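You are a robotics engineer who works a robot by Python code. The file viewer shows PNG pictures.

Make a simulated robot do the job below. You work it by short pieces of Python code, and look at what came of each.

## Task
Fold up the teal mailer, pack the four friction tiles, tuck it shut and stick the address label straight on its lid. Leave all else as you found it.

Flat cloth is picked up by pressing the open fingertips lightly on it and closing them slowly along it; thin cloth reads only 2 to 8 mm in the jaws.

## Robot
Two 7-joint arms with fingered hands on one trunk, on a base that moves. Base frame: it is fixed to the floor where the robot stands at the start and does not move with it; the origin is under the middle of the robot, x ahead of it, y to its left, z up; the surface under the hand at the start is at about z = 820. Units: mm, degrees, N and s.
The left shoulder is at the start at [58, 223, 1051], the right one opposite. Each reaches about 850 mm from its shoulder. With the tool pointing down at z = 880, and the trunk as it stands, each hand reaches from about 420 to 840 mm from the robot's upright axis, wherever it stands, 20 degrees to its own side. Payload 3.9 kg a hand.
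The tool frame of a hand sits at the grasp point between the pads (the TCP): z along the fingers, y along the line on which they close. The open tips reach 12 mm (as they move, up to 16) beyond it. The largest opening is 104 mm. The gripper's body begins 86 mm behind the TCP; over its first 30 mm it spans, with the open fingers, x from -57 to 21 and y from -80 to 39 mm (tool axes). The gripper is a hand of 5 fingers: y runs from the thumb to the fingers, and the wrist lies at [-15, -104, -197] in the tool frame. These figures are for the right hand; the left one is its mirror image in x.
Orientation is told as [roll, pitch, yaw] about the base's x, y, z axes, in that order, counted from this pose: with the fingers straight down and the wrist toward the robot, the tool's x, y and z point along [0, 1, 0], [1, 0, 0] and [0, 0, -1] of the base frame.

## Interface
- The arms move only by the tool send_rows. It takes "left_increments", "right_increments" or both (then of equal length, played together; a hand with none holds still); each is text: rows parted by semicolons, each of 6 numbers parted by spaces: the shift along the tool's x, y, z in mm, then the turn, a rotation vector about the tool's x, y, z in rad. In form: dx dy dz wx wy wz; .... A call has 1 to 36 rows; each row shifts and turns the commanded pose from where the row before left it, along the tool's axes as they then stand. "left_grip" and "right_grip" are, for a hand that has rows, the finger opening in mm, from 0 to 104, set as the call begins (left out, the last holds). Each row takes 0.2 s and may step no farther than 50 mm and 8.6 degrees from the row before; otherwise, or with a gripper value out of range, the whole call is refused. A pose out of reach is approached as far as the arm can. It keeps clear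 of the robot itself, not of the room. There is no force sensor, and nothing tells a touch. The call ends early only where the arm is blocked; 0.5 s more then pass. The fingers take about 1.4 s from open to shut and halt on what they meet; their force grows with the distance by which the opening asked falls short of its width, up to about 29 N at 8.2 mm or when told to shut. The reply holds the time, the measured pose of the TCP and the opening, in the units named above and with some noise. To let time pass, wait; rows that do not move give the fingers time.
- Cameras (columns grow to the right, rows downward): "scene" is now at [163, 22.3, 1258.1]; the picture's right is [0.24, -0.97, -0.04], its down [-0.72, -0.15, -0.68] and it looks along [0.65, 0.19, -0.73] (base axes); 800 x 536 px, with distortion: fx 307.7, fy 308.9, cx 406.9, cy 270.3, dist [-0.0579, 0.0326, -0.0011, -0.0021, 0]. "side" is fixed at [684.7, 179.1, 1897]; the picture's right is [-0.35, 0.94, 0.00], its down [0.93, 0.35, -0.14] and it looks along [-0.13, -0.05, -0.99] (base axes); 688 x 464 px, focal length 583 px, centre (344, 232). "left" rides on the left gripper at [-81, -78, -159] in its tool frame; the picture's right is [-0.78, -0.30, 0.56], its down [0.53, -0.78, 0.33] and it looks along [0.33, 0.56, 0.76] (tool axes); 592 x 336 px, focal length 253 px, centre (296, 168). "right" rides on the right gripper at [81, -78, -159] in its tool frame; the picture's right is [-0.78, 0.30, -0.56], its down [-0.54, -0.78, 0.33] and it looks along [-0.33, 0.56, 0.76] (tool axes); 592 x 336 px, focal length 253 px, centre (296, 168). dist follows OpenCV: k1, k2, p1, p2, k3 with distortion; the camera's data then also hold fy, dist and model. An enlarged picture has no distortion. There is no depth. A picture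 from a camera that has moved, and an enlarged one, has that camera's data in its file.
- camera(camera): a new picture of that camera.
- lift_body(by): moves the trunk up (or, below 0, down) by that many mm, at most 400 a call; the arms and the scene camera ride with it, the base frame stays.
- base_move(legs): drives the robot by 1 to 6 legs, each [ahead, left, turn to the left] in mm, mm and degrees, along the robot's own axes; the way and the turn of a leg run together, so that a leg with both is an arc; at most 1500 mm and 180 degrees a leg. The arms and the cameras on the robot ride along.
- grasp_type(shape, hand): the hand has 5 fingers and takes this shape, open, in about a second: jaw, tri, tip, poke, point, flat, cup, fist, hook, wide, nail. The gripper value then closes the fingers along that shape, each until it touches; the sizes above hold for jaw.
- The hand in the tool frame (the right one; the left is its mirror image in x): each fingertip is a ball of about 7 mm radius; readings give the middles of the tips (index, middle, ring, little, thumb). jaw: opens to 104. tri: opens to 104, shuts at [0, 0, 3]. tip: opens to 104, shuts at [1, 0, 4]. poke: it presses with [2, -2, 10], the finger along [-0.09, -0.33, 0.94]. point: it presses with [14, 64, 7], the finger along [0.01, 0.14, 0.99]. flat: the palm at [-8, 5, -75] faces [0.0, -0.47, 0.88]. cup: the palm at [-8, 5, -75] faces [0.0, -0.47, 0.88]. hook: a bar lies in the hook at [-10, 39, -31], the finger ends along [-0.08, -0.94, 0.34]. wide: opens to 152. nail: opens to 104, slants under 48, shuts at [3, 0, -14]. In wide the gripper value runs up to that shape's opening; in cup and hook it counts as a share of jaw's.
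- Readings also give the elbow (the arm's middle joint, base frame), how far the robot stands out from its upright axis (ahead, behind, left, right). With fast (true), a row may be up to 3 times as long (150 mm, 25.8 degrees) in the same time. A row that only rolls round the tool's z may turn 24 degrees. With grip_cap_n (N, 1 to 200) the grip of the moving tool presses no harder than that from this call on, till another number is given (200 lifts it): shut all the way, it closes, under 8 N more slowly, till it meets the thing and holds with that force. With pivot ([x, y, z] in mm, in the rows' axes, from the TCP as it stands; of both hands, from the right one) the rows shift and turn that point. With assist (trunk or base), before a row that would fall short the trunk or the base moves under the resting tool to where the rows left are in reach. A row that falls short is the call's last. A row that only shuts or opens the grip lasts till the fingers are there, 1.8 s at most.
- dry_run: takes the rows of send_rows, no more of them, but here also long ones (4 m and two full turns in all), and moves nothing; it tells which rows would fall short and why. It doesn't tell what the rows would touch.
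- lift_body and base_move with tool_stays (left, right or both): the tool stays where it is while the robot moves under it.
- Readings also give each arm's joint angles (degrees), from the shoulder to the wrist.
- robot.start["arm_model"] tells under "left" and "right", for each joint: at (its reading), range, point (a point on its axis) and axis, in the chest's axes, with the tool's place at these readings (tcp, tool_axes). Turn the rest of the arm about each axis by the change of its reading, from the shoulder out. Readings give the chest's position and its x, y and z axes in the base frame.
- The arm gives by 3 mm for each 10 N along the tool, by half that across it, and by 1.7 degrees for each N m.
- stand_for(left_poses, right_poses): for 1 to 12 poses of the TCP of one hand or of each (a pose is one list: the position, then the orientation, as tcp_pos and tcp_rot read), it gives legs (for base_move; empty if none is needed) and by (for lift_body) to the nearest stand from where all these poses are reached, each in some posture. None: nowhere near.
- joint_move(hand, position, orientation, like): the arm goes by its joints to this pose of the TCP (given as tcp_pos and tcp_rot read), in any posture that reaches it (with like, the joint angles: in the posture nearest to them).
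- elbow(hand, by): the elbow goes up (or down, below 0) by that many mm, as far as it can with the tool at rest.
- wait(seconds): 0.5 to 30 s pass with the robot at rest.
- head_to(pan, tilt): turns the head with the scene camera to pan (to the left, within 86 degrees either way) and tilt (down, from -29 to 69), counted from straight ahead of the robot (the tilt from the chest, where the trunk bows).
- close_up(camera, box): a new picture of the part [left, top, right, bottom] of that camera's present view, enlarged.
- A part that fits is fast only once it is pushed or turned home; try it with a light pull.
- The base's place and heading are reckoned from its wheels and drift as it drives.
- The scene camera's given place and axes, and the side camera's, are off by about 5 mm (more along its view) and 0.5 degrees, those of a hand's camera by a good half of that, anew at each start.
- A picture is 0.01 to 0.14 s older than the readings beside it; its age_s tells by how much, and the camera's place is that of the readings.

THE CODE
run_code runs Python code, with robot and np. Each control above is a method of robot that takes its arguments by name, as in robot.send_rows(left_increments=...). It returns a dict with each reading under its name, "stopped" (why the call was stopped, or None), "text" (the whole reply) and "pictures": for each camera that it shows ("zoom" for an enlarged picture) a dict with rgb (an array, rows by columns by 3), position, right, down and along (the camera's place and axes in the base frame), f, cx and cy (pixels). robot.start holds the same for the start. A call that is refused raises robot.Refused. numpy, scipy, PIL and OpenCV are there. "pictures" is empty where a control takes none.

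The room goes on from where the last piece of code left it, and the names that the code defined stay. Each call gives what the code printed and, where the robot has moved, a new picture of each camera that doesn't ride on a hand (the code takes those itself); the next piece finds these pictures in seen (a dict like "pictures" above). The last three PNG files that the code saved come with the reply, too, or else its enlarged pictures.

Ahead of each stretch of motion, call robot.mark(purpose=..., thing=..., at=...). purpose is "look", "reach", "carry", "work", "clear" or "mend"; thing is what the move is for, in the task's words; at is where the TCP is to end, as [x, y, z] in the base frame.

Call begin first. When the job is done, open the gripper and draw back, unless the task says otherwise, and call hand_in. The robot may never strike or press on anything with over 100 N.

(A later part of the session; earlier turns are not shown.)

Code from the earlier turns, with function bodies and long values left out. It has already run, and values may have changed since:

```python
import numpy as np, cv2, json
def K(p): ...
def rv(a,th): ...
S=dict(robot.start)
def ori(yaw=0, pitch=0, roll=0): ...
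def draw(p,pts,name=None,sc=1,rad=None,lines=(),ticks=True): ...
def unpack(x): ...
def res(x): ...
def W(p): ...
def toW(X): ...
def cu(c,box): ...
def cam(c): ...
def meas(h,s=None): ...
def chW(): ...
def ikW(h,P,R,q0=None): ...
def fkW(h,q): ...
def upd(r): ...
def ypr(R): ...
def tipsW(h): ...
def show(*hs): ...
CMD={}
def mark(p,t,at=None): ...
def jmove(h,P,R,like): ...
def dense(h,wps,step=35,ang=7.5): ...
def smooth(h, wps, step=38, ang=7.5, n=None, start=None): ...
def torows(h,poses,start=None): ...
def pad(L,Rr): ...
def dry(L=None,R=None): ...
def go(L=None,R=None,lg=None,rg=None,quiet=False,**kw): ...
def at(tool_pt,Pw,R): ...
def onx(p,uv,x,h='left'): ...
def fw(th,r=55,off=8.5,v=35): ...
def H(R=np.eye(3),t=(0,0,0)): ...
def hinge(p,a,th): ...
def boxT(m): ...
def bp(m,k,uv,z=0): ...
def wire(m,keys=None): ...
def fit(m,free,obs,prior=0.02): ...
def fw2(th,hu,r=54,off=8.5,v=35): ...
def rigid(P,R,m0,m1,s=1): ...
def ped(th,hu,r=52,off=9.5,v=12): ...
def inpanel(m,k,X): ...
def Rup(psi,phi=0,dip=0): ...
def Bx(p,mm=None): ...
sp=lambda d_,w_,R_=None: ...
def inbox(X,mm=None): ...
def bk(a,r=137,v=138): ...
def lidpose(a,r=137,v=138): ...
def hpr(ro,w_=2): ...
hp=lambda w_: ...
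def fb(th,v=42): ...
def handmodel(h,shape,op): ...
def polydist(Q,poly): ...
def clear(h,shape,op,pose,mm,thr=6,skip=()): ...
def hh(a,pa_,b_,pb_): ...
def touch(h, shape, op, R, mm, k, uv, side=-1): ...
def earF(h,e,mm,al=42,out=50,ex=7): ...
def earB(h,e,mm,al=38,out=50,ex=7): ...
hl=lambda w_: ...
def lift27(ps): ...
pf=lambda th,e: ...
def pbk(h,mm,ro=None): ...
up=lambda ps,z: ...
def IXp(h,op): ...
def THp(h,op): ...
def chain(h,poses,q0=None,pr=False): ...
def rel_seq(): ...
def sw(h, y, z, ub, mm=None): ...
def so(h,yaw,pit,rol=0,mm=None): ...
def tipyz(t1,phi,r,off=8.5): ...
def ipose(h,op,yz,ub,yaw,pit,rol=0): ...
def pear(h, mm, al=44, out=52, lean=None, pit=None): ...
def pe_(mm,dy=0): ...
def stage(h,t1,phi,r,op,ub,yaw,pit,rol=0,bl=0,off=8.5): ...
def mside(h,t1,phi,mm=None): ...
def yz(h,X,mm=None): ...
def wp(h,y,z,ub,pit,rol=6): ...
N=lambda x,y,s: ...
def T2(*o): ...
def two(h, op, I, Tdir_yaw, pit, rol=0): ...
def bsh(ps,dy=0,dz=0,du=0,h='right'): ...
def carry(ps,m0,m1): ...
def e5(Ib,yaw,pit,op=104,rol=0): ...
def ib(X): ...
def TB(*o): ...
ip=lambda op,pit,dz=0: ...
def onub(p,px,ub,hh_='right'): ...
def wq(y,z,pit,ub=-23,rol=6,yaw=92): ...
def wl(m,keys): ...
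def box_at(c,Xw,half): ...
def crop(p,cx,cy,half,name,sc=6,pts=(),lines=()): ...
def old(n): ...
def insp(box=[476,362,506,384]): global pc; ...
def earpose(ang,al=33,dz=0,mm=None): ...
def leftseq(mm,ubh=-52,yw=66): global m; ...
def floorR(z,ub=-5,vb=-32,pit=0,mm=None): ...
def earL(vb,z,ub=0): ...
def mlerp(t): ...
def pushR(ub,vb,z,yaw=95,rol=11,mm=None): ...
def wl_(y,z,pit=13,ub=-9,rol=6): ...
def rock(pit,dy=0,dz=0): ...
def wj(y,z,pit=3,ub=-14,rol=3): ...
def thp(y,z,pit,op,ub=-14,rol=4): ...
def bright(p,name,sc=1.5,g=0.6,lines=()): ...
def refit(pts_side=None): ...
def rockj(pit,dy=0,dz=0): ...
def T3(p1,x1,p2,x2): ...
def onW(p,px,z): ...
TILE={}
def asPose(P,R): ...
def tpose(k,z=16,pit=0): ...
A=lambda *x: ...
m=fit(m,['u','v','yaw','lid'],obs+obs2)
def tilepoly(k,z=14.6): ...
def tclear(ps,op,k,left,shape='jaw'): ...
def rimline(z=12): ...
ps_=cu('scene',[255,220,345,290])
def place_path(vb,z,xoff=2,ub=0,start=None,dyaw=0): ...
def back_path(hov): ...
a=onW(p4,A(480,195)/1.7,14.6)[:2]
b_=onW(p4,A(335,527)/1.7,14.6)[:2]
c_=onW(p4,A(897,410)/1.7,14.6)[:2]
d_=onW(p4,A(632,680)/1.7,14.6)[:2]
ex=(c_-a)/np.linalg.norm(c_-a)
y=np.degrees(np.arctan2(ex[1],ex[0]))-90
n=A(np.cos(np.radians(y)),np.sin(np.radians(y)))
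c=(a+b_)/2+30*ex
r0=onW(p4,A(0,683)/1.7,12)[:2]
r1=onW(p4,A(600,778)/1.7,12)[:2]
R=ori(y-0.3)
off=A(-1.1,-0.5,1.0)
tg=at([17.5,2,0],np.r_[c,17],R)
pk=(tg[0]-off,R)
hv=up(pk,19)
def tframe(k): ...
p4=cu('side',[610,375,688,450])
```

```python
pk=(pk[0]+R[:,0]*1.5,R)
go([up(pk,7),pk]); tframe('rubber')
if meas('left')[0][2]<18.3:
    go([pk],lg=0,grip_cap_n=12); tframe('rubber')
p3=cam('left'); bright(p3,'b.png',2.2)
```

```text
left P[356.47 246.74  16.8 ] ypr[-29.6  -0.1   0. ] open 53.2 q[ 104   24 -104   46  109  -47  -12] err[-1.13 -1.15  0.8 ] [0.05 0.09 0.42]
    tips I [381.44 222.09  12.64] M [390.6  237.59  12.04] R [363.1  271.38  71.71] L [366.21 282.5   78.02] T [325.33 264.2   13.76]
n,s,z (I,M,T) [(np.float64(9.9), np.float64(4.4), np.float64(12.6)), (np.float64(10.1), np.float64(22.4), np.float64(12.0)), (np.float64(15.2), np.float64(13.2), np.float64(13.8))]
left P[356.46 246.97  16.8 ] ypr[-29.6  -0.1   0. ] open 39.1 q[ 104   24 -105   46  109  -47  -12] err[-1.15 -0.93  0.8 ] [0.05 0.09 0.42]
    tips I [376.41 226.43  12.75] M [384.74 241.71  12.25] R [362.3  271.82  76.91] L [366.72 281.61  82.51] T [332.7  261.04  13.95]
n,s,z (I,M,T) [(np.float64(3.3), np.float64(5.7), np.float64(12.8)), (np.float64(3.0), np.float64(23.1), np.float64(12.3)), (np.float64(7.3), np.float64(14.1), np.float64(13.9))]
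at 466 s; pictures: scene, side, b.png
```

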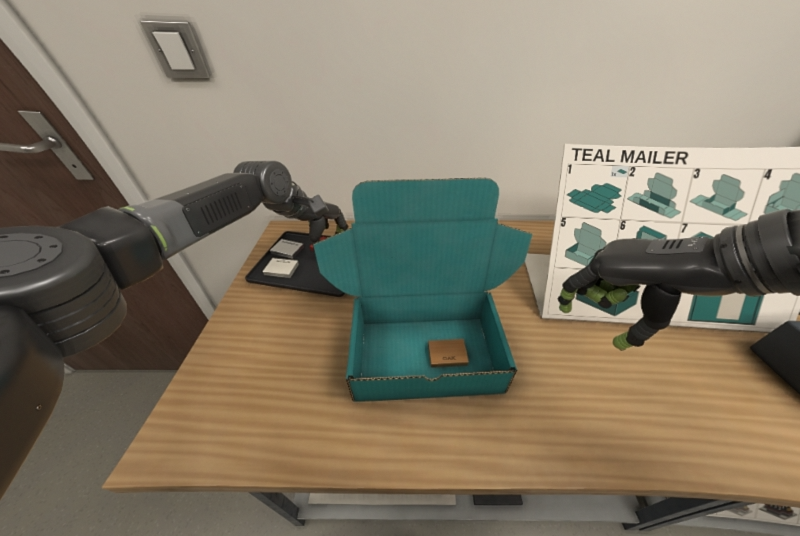

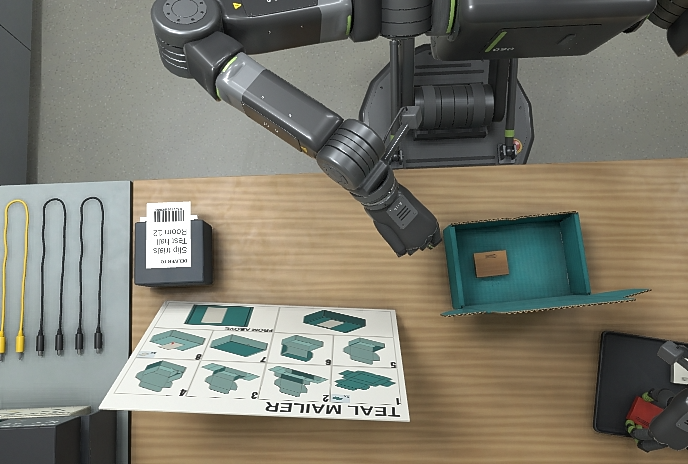

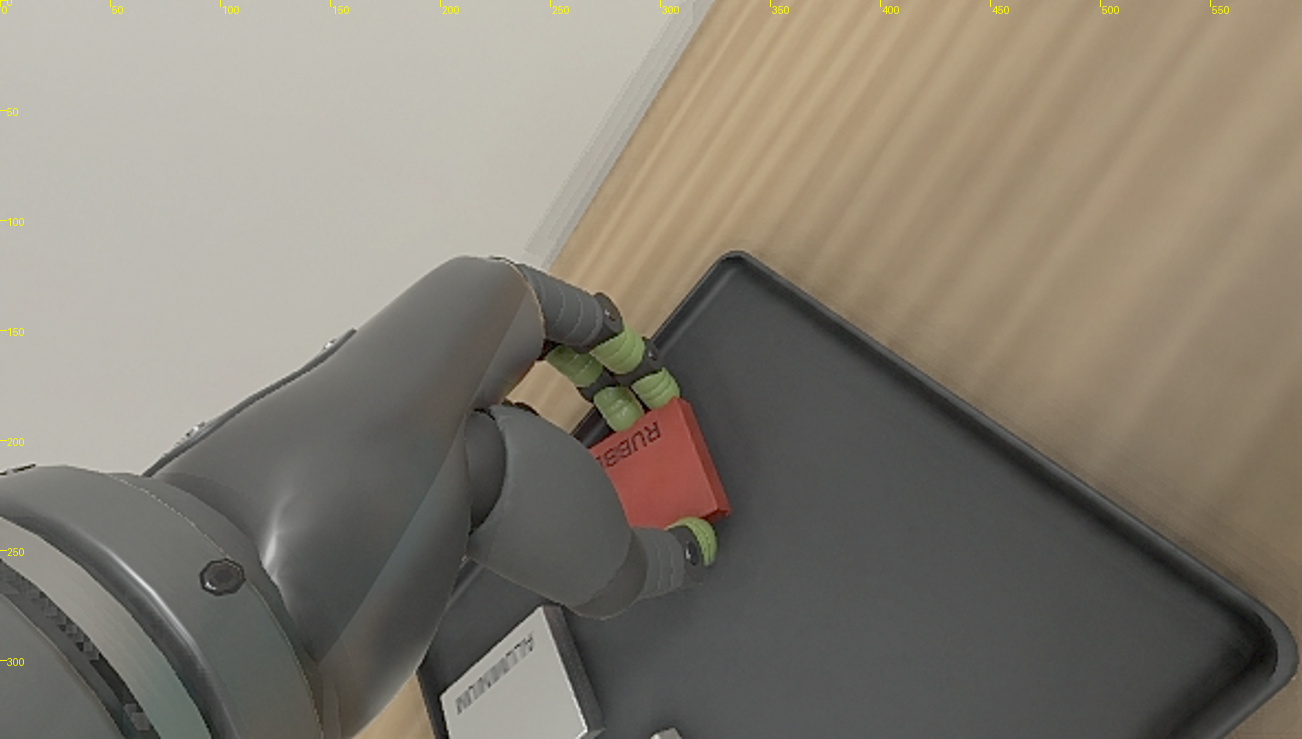

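```python
L,pl=place_path(36,16.2,xoff=16.5)
print([clear('left','tri',45,ps,m,thr=15) for ps in L]); print(dry(L)[:60])
mark('carry','rubber friction tile',pl[0]); go(L)
p3=cam('left'); bright(p3,'b.png',2)
p4=cu('side',[620,335,688,440]); bright(p4,'a.png',1.7,lines=[W(tilepoly(k)) for k in ['nylon','alu']])
```

```text
['', '', '', '', '', '', '', '', '', '', '', '', '', '', 'lid:M15(z-36)', 'base:M8 b:M14(z-36) table:M10', 'base:M3 b:M14(z-36) table:M5']
every row is in reach
left fingertips at the last pose, as n
left P[80.22 56.64 16.7 ] ypr[ 3.1 -0.4  0.2] open 39.4 q[ 124   12 -117  116   65  -72  113] err[-1.19 -1.82  0.5 ] [ 0.18  0.41 -0.4 ]
    tips I [108.08  50.15  12.48] M [106.84  67.51  12.04] R [75.64 81.2  82.81] L [73.12 93.36 88.47] T [52.7  53.96 14.39]
at 470 s; pictures: scene, side, b.png, a.png
```

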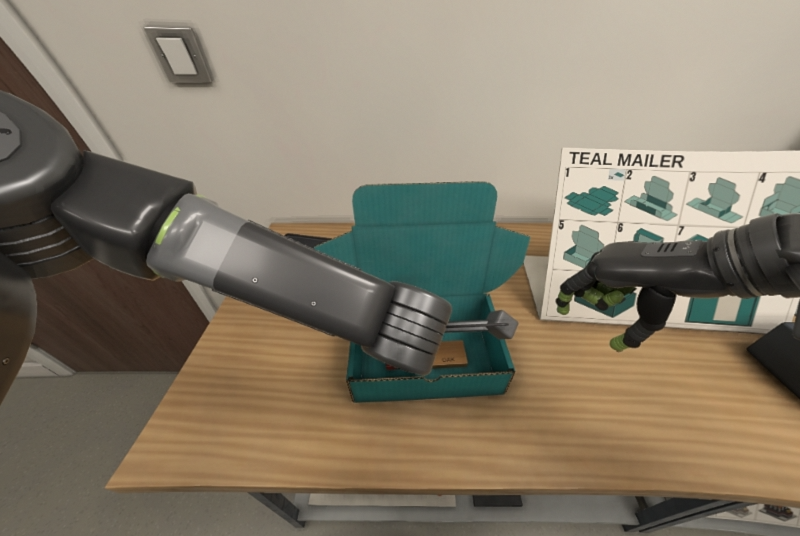

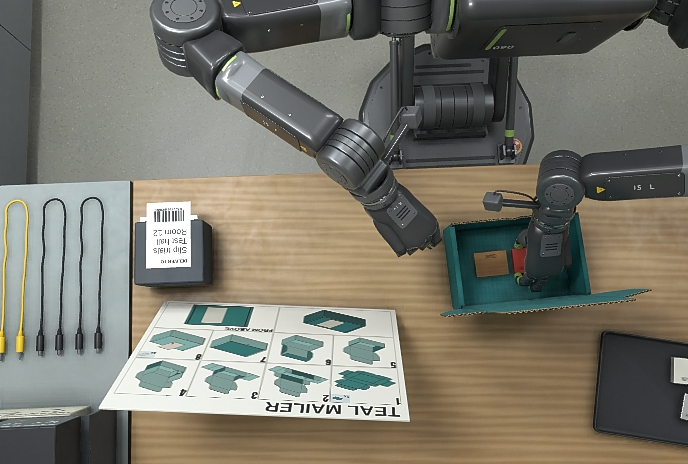

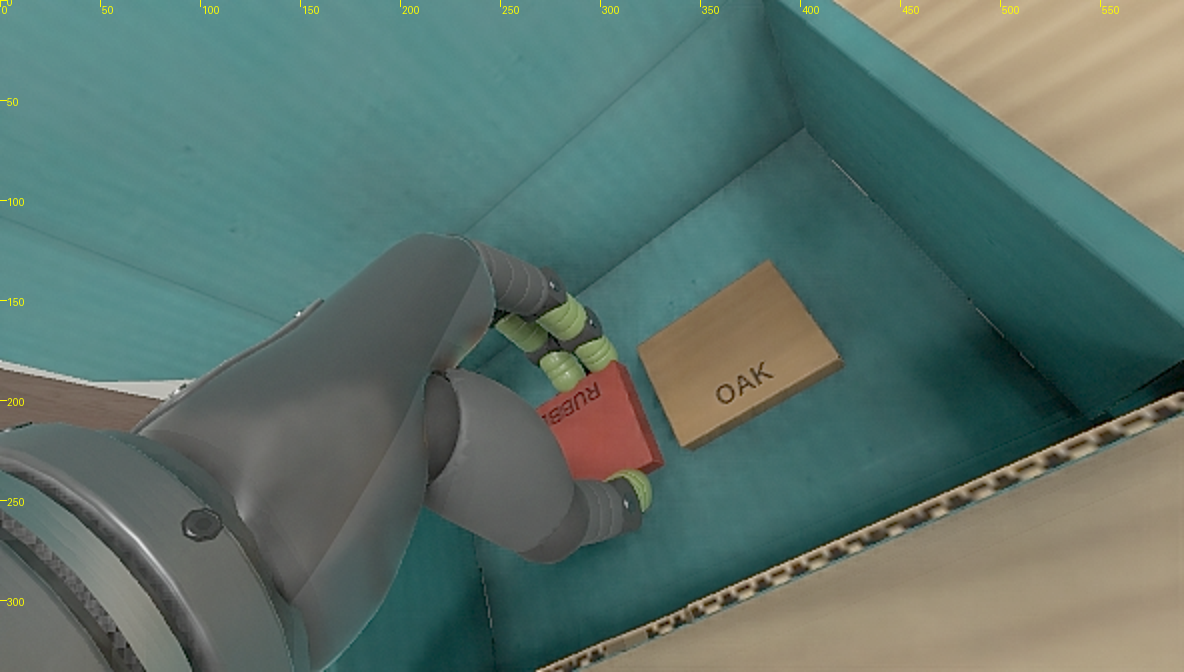

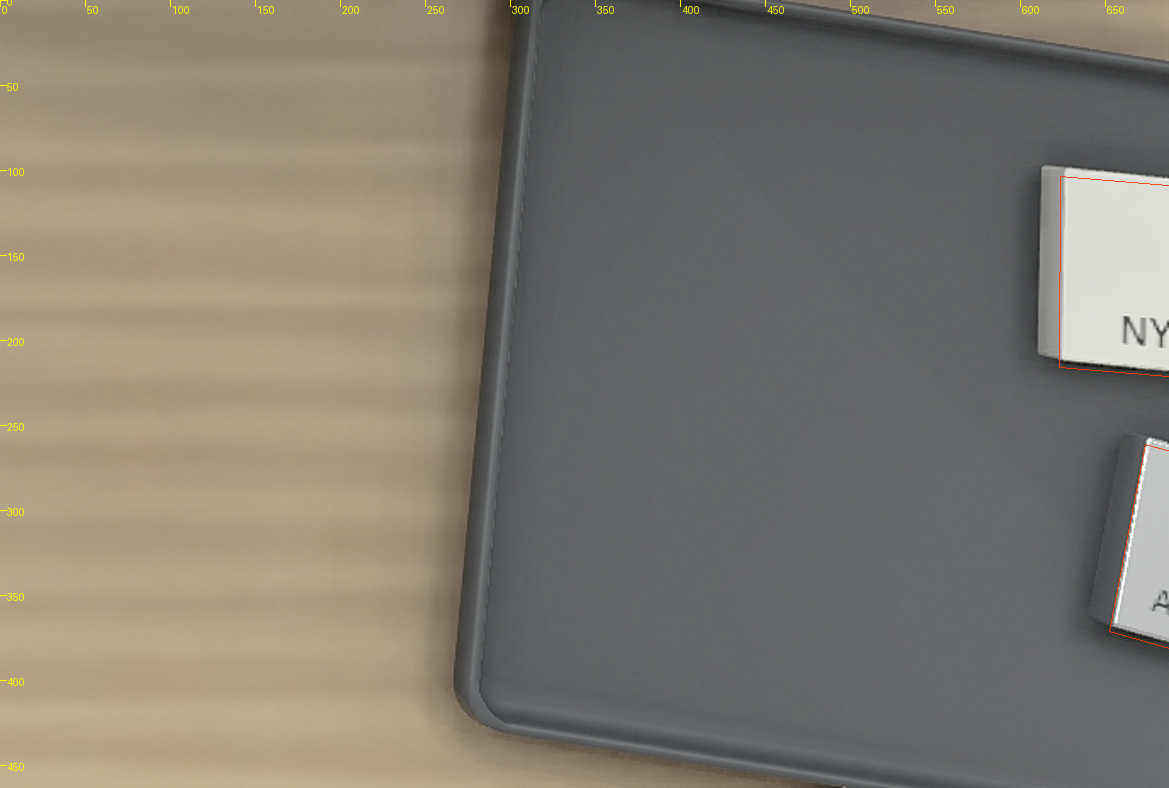

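```python
def updtile(k,pa,pb,y):
    a=onW(p4,A(*pa)/1.7,14.6)[:2]; b_=onW(p4,A(*pb)/1.7,14.6)[:2]; print(k,np.degrees(np.arctan2(*(b_-a)[::-1])),np.linalg.norm(b_-a))
    ex=A(-np.sin(np.radians(y)),np.cos(np.radians(y))); TILE[k]=((a+b_)/2+30*ex,y); print(TILE[k])
updtile('nylon',(1065,168),(1060,361),-7.5); updtile('alu',(1148,436),(1112,627),-18)
r0=onW(p4,A(900,24)/1.7,12)[:2]; r1=onW(p4,A(1169,68)/1.7,12)[:2]
c,y=TILE['nylon']; n=A(np.cos(np.radians(y)),np.sin(np.radians(y))); ex=A(-n[1],n[0]); al=tilepoly('alu')[:,:2]
for s in (10,20,30,40,50,55):
    q=c+ex*(s-30)-n*22.25; t=np.linalg.solve(np.c_[-n,r0-r1],r0-q)
    q=c+ex*(s-30)+n*22.25; t2=np.linalg.solve(np.c_[n,al[2]-al[3]],al[2]-q)
    print(s,'to rim crest',t[0].round(1),'to alu',t2[0].round(1))
print(al)
draw(ps_,[],'a.png',sc=1.4,lines=[W(tilepoly(k)) for k in ['nylon','alu']]);
```

```text
nylon -8.32697288570243 45.145771653825435
(array([289.34, 345.04]), -7.5)
alu -17.728306110552015 45.3328543984545
(array([356.7 , 352.45]), -18)
10 to rim crest 27.3 to alu 14.2
20 to rim crest 26.6 to alu 16.1
30 to rim crest 25.9 to alu 18.0
40 to rim crest 25.2 to alu 19.8
50 to rim crest 24.4 to alu 21.7
55 to rim crest 24.1 to alu 22.6
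[[387.13 374.11]
 [368.59 317.05]
 [326.27 330.8 ]
 [344.81 387.86]
 [387.13 374.11]]
at 470 s; pictures: a.png
```

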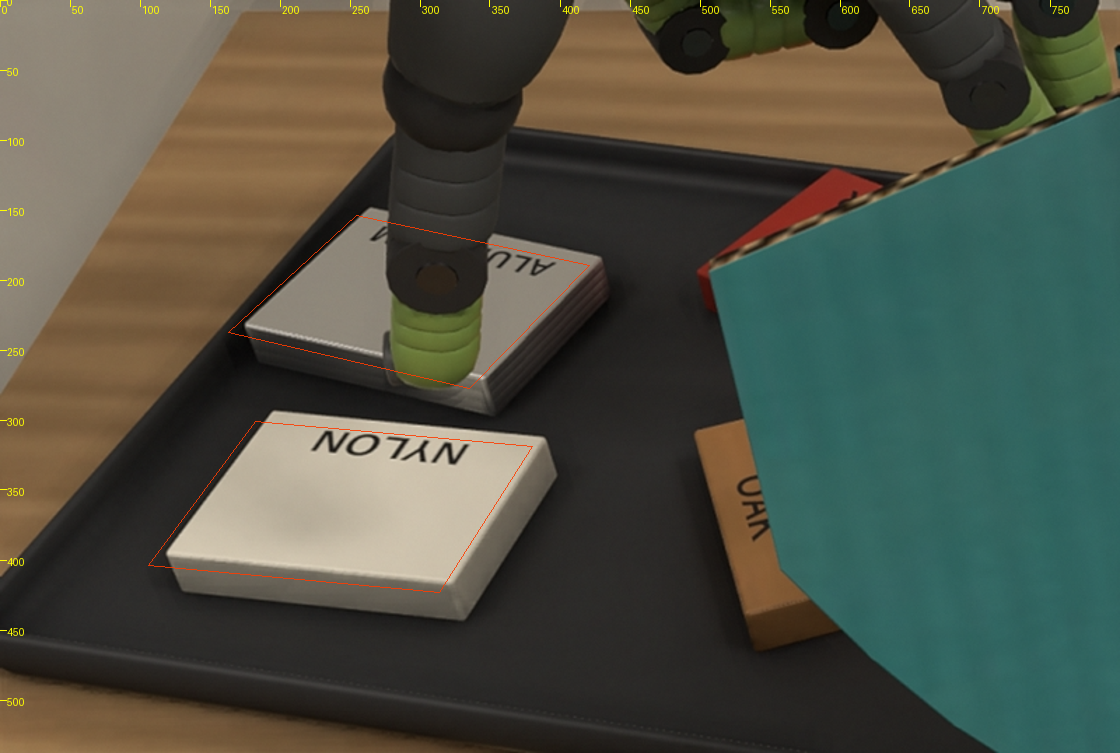

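```python
c,y=TILE['nylon']; R=ori(y-0.3); off=A(-1.2,-0.8,0.9)
tg=at([-10,0,0],np.r_[c,17],R); pk=(tg[0]-off,R); hov=up(pk,18)
L=back_path(hov)
print([clear('left','tri',52,ps,m,thr=13) for ps in L]); t=dry(L); print(t[:40]); assert t.startswith('every')
mark('clear','rubber friction tile',CMD['left'][0]); go([CMD['left']],lg=51,quiet=True); print(S['left_opening'])
assert S['left_opening']>46
mark('reach','nylon friction tile',tg[0]); go(L); tframe('nylon')
p3=cam('left'); bright(p3,'b.png',2.2,lines=[W(tilepoly(k)) for k in ['alu','nylon']])
ps_=cu('scene',[255,220,345,290]); draw(ps_,W(tipsW('left')[[0,1,4]]),'a.png',sc=1.3,rad=7,lines=[W(tilepoly(k)) for k in ['nylon','alu']]);
```

```text
['', '', '', '', '', '', '', '', '', '', '', '', '', '']
every row is in reach
left fingertips at
49.9
left P[290.19 355.64  35.2 ] ypr[-7.7 -0.2 -0.1] open 50.4 q[ 116   44 -117   76   89  -44   27] err[-1.7  -0.12  1.1 ] [-0.07  0.21  0.1 ]
    tips I [320.55 342.24  30.8 ] M [322.46 360.04  31.08] R [286.66 381.04  91.28] L [286.67 392.15  97.47] T [256.39 360.2   32.92]
n,s,z (I,M,T) [(np.float64(9.1), np.float64(31.3), np.float64(30.8)), (np.float64(8.6), np.float64(49.2), np.float64(31.1)), (np.float64(12.4), np.float64(40.7), np.float64(32.9))]
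at 475 s; pictures: scene, side, b.png, a.png
```

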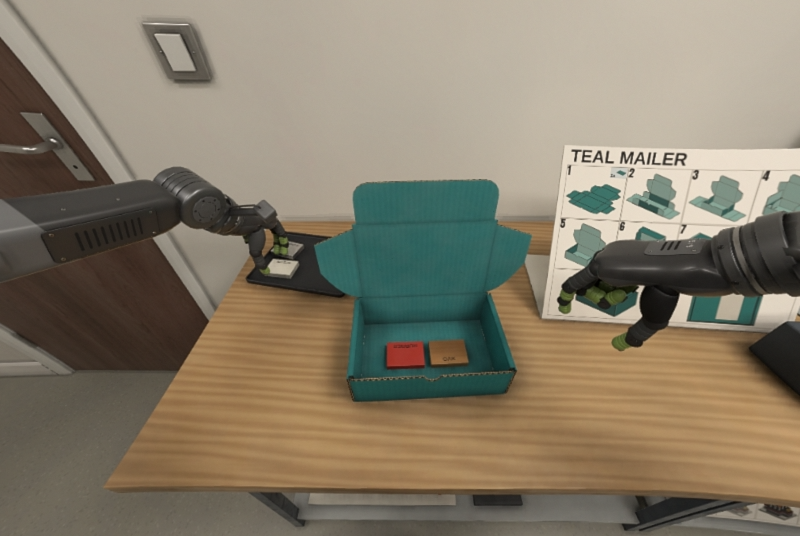

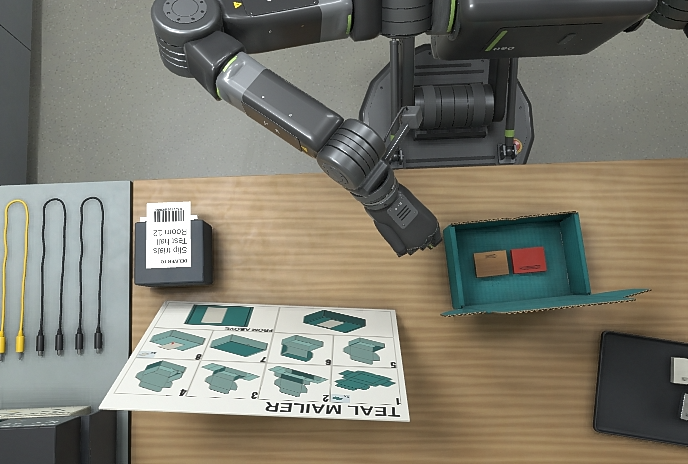

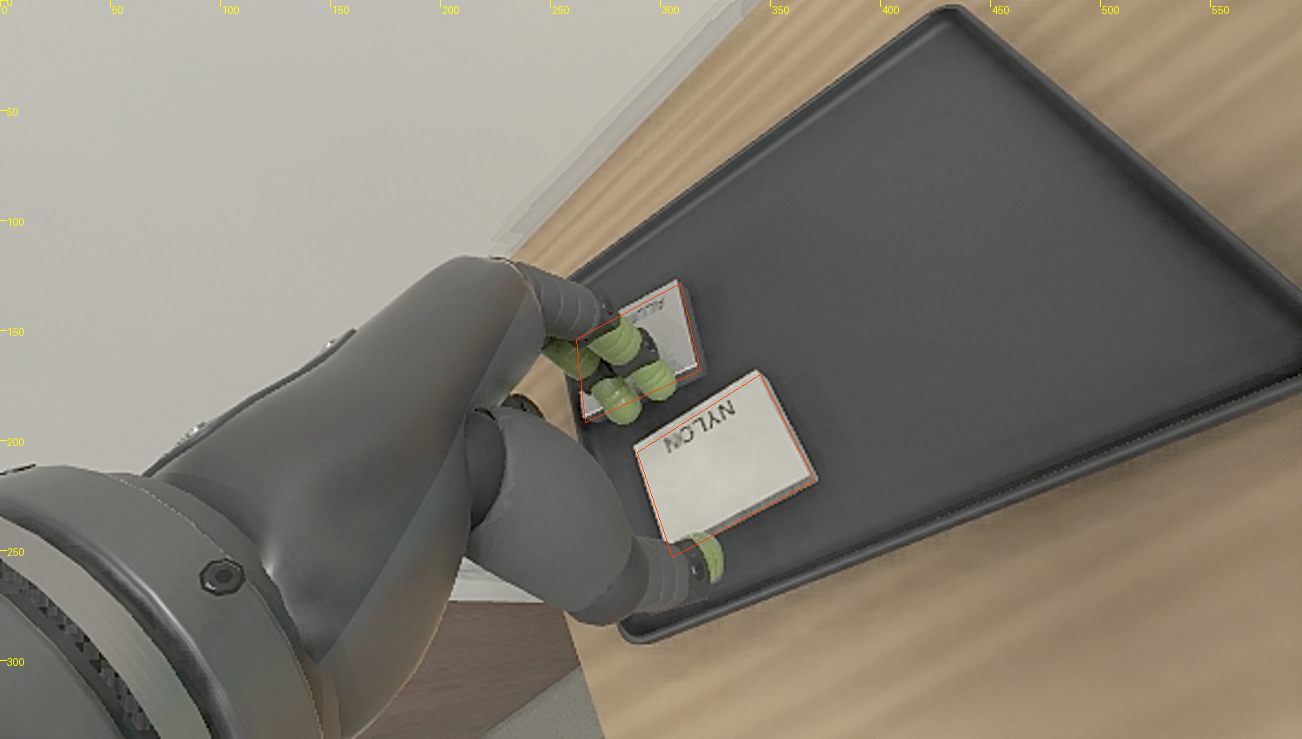

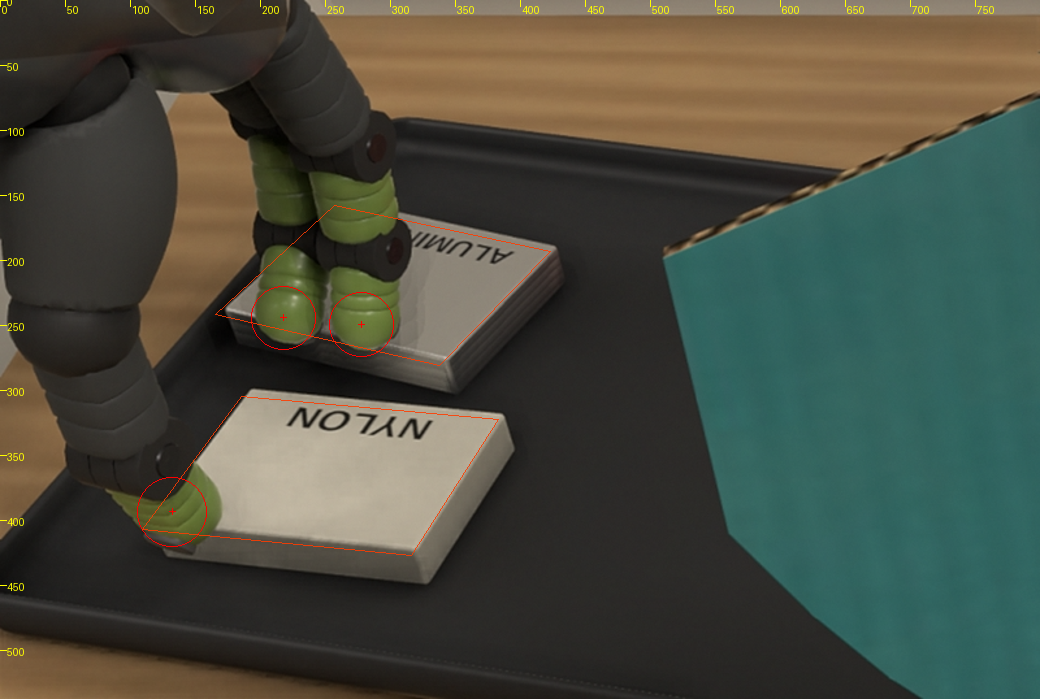

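```python
pk=(pk[0]+R[:,1]*1.2,R)
go([up(pk,7),pk]); tframe('nylon')
if meas('left')[0][2]<18.3:
    go([pk],lg=0,grip_cap_n=12); tframe('nylon')
p3=cam('left'); bright(p3,'b.png',2)
p4=cu('side',[460,225,560,295]); bright(p4,'a.png',1.6)
```

```text
left P[291.82 355.38  18.3 ] ypr[-7.7 -0.1  0. ] open 50.1 q[ 114   44 -117   76   88  -42   28] err[-1.26 -0.21  2.2 ] [0.01 0.1  0.1 ]
    tips I [322.19 341.99  13.94] M [324.09 359.8   14.25] R [288.18 380.7   74.41] L [288.17 391.8   80.61] T [258.02 359.95  15.96]
n,s,z (I,M,T) [(np.float64(10.7), np.float64(31.3), np.float64(13.9)), (np.float64(10.3), np.float64(49.2), np.float64(14.2)), (np.float64(10.7), np.float64(40.7), np.float64(16.0))]
at 476 s; pictures: scene, side, b.png, a.png
```

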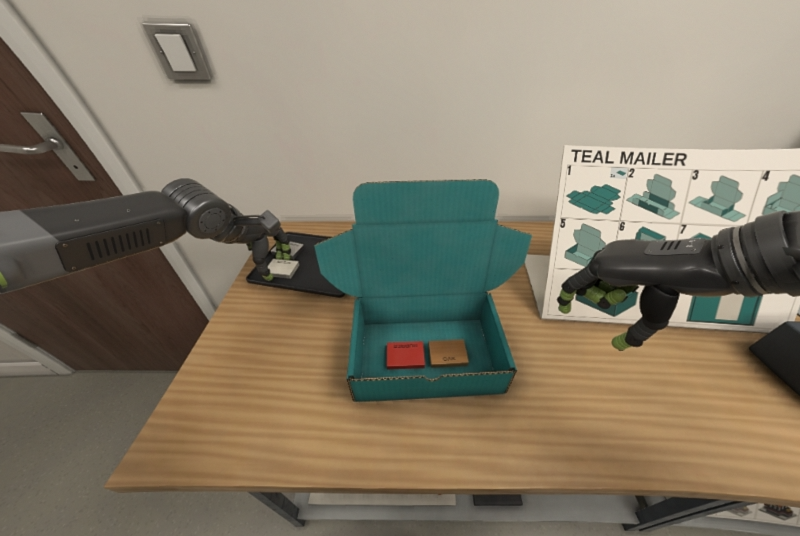

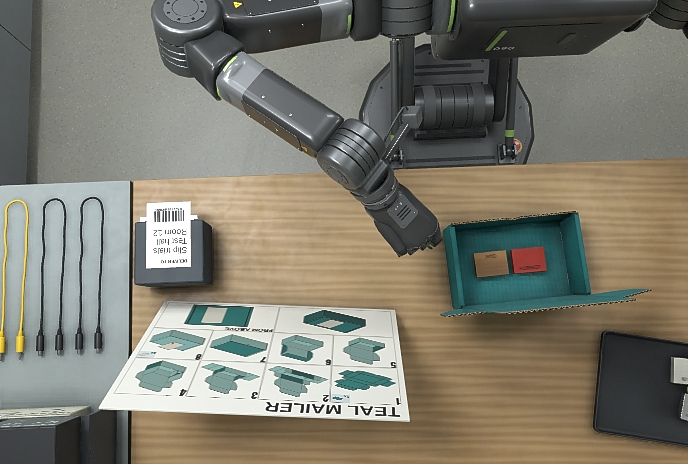

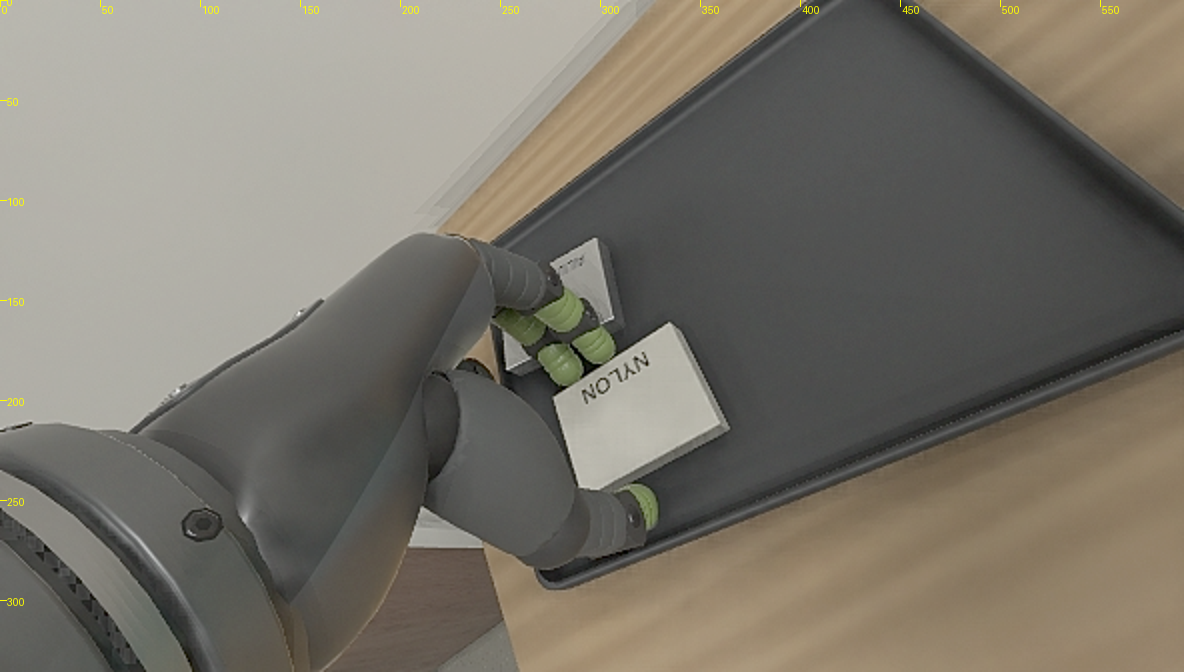

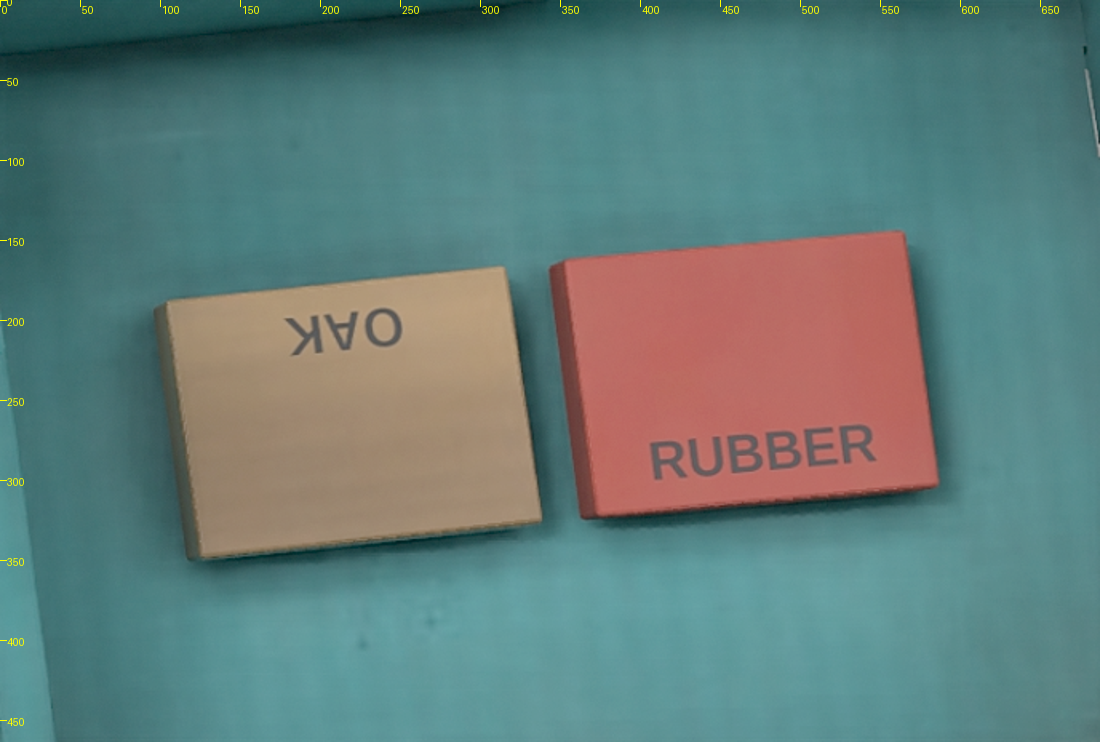

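```python
pk=up(pk,-1.2); go([pk],lg=0,grip_cap_n=12); tframe('nylon')
for nm,qs in [('oak',[(166,301),(505,266),(542,523),(200,559)]),('rubber',[(565,260),(905,231),(939,487),(595,518)])]:
    cs=np.array([onW(p4,A(*q)/1.6,14.8) for q in qs]); e=cs[1]+cs[2]-cs[0]-cs[3]; print(nm,ib(cs.mean(0)),np.degrees(np.arctan2(e[1],e[0]))-90,np.linalg.norm(e)/2)
p3=cam('left'); bright(p3,'b.png',2)
```

```text
left P[291.52 356.49  17.  ] ypr[-7.7 -0.1 -0.1] open 41.1 q[ 114   44 -117   75   88  -42   28] err[-1.56  0.9   2.1 ] [-0.09  0.11  0.1 ]
    tips I [316.01 343.58  12.27] M [318.84 361.56  12.84] R [287.89 381.9   73.07] L [287.89 393.01  79.25] T [261.57 361.13  13.85]
n,s,z (I,M,T) [(np.float64(4.4), np.float64(32.0), np.float64(12.3)), (np.float64(4.8), np.float64(50.2), np.float64(12.8)), (np.float64(7.4), np.float64(42.3), np.float64(13.9))]
oak [ -2.6 -35.3  14.8] 3.634460669932338 59.38817624308302
rubber [-2.2 34.1 14.8] 2.700437385223694 59.640442383292964
at 476 s; pictures: scene, side, b.png
```

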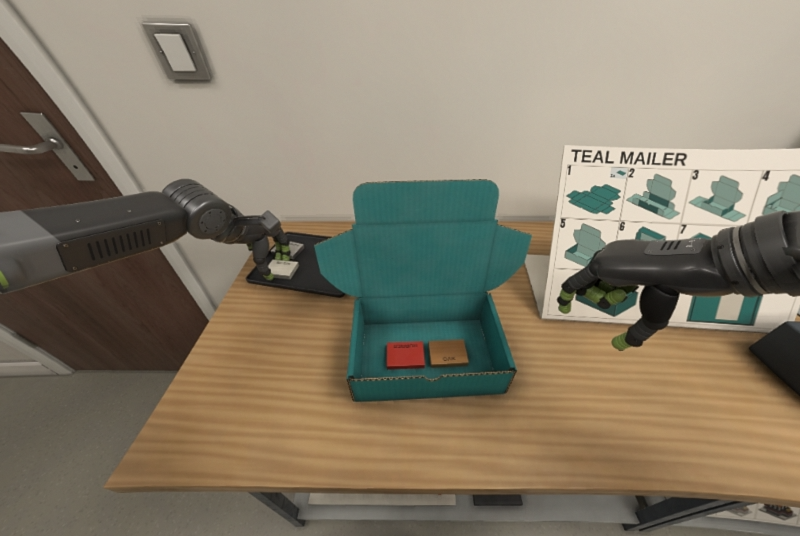

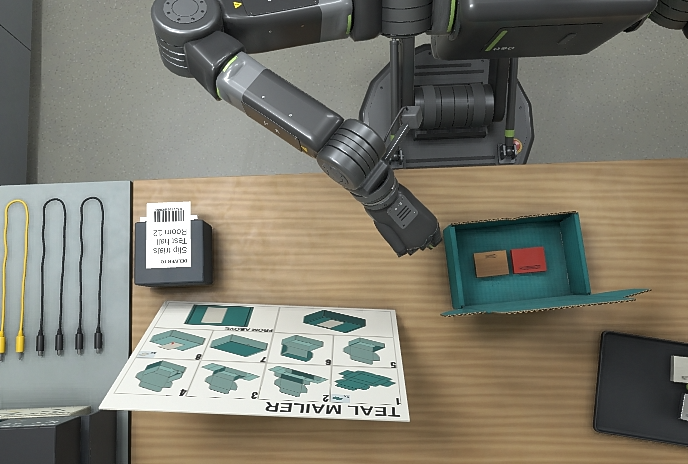

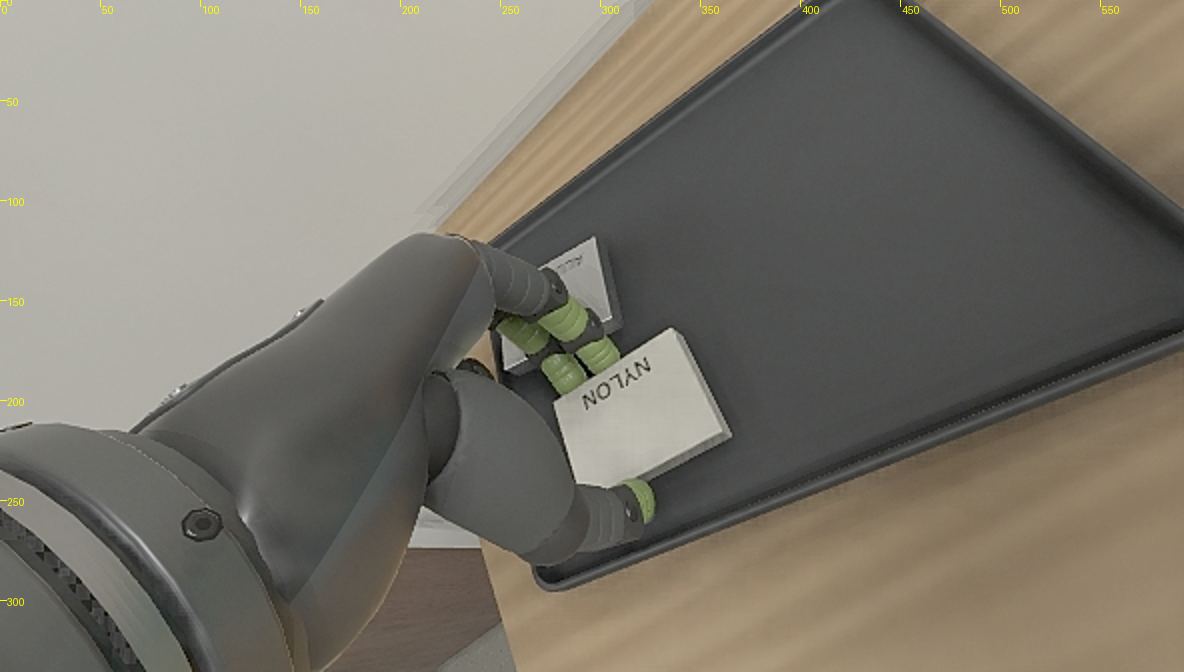

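```python
L,pl=place_path(-34.5,28.6,xoff=-11.7,ub=1)
print([clear('left','tri',45,ps,m,thr=15) for ps in L]); t=dry(L); print(t[:40]); assert t.startswith('every')
mark('carry','nylon friction tile',pl[0]); go(L)
p3=cam('left'); bright(p3,'b.png',2)
p4=cu('side',[620,335,688,440]); bright(p4,'a.png',1.7,lines=[W(tilepoly(k)) for k in ['alu']])
```

```text
['', '', '', '', '', '', '', '', '', '', '', '', '', 'lid:M14(z-36)', 'b:M13(z-36) lid:M13(z-36)', 'b:M13(z-36) lid:M14(z-36)']
every row is in reach
left fingertips at
left P[84.75 15.03 28.4 ] ypr[ 3.5 -0.2 -0.1] open 39.3 q[ 125    5 -114  110   70  -72  112] err[-0.24 -1.27 -0.2 ] [-0.11  0.19  0.  ]
    tips I [111.26   7.13  23.63] M [111.42  25.98  24.69] R [79.27 39.56 94.37] L [77.73 52.   99.45] T [56.57 13.71 25.6 ]
at 480 s; pictures: scene, side, b.png, a.png
```

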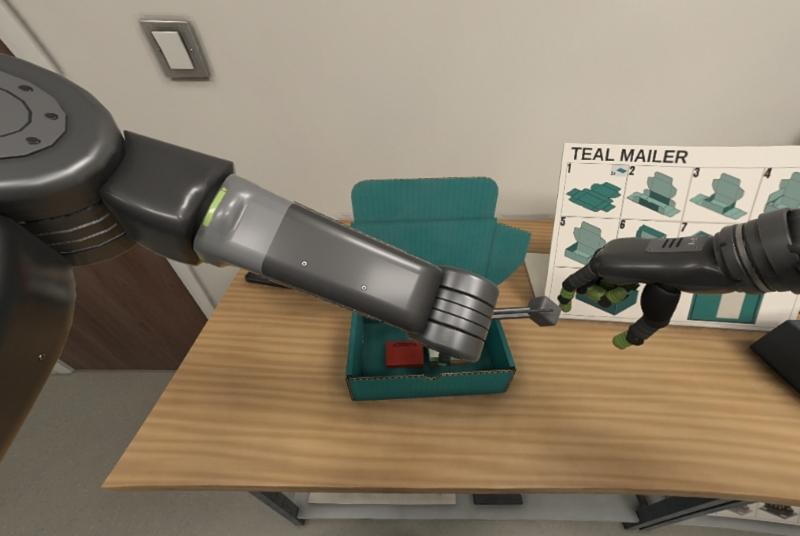

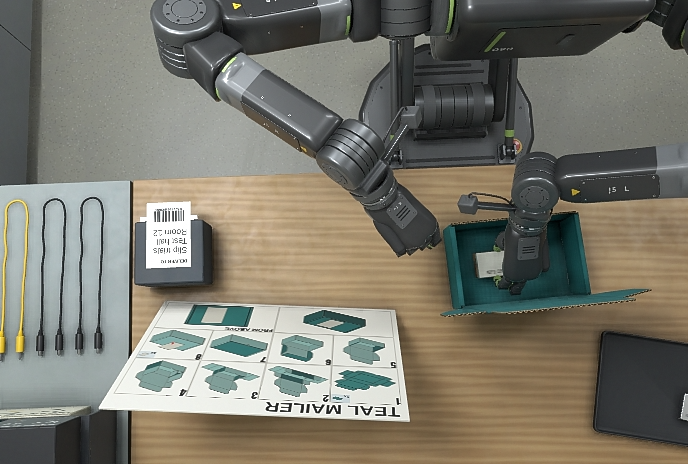

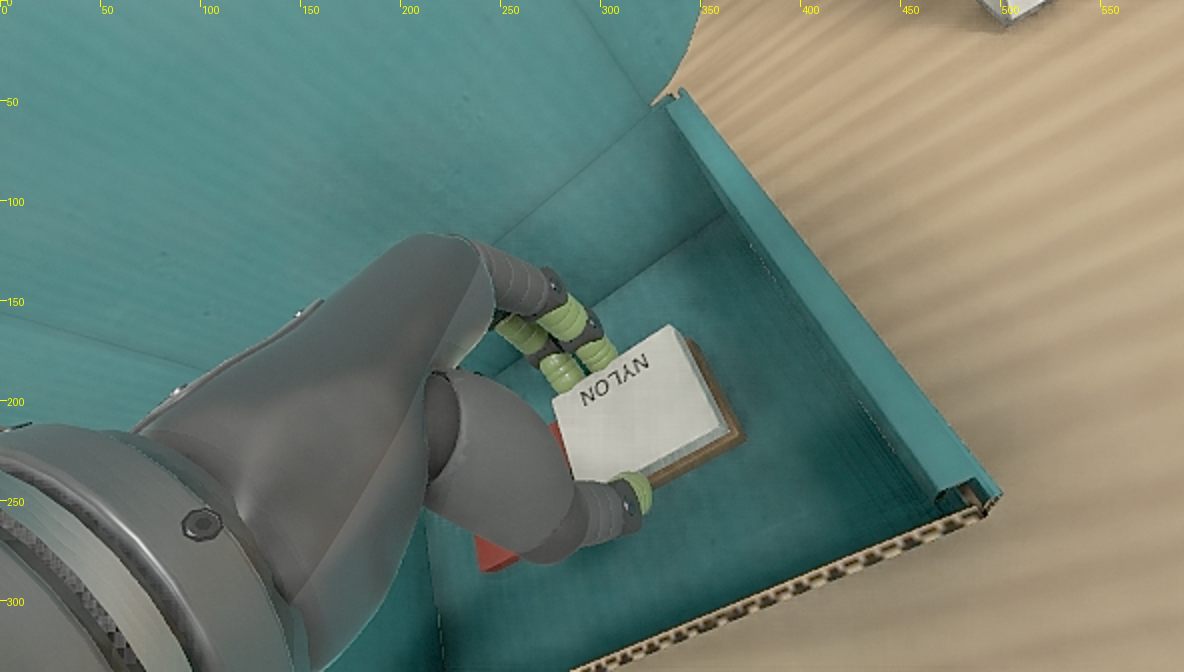

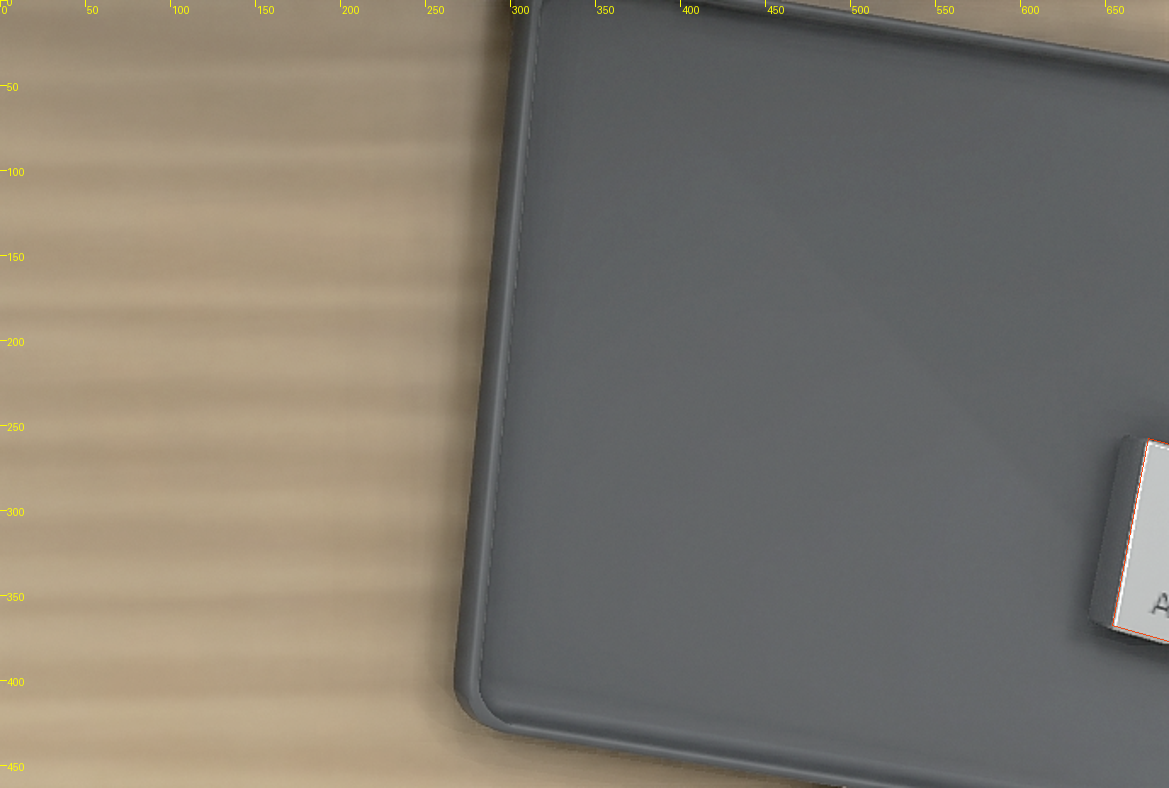

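```python
c,y=TILE['alu']; R=ori(y-0.2); off=A(-1.4,0,1.8)
tg=at([2,0,0],np.r_[c+[1,0],16.8],R); pk=(tg[0]-off,R); hov=up(pk,12)
L=back_path(hov)+[up(pk,3),pk]
print([clear('left','tri',58,ps,m,thr=12) for ps in L]); t=dry(L); print(t[:40]); assert t.startswith('every')
mark('clear','nylon friction tile',CMD['left'][0]); go([CMD['left']],lg=58,quiet=True); print(S['left_opening'])
assert S['left_opening']>46
mark('reach','aluminium friction tile',tg[0]); go(L); tframe('alu')
if meas('left')[0][2]<17.8:
    go([pk],lg=0,grip_cap_n=14); tframe('alu')
p3=cam('left'); bright(p3,'b.png',2,lines=[W(tilepoly(k)) for k in ['alu']])
```

```text
['lid:M12(z-37)', '', '', '', '', '', '', '', '', '', '', '', '', '', '', '', 'table:M7', 'table:M4']
every row is in reach
left fingertips at
58.9
left P[357.77 352.28  16.4 ] ypr[-18.   -0.   -0.2] open 59.0 q[ 104   32 -107   46  109  -46   -8] err[-0.7   1.73  1.4 ] [-0.19  0.06  0.2 ]
    tips I [389.29 331.83  13.03] M [395.04 349.84  12.57] R [358.62 378.19  73.41] L [361.89 388.92  78.17] T [322.74 362.92  12.8 ]
n,s,z (I,M,T) [(np.float64(15.1), np.float64(20.5), np.float64(13.0)), (np.float64(15.0), np.float64(39.4), np.float64(12.6)), (np.float64(13.3), np.float64(29.5), np.float64(12.8))]
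left P[357.51 352.18  16.2 ] ypr[-18.   -0.   -0.2] open 40.0 q[ 104   32 -107   46  108  -46   -8] err[-0.97  1.62  1.2 ] [-0.19  0.06  0.2 ]
    tips I [379.73 336.11  12.73] M [384.28 353.35  12.07] R [358.96 378.31  73.71] L [360.99 389.77  80.57] T [329.96 361.22  12.9 ]
n,s,z (I,M,T) [(np.float64(4.7), np.float64(21.6), np.float64(12.7)), (np.float64(3.7), np.float64(39.4), np.float64(12.1)), (np.float64(5.9), np.float64(30.1), np.float64(12.9))]
at 487 s; pictures: scene, side, b.png
```

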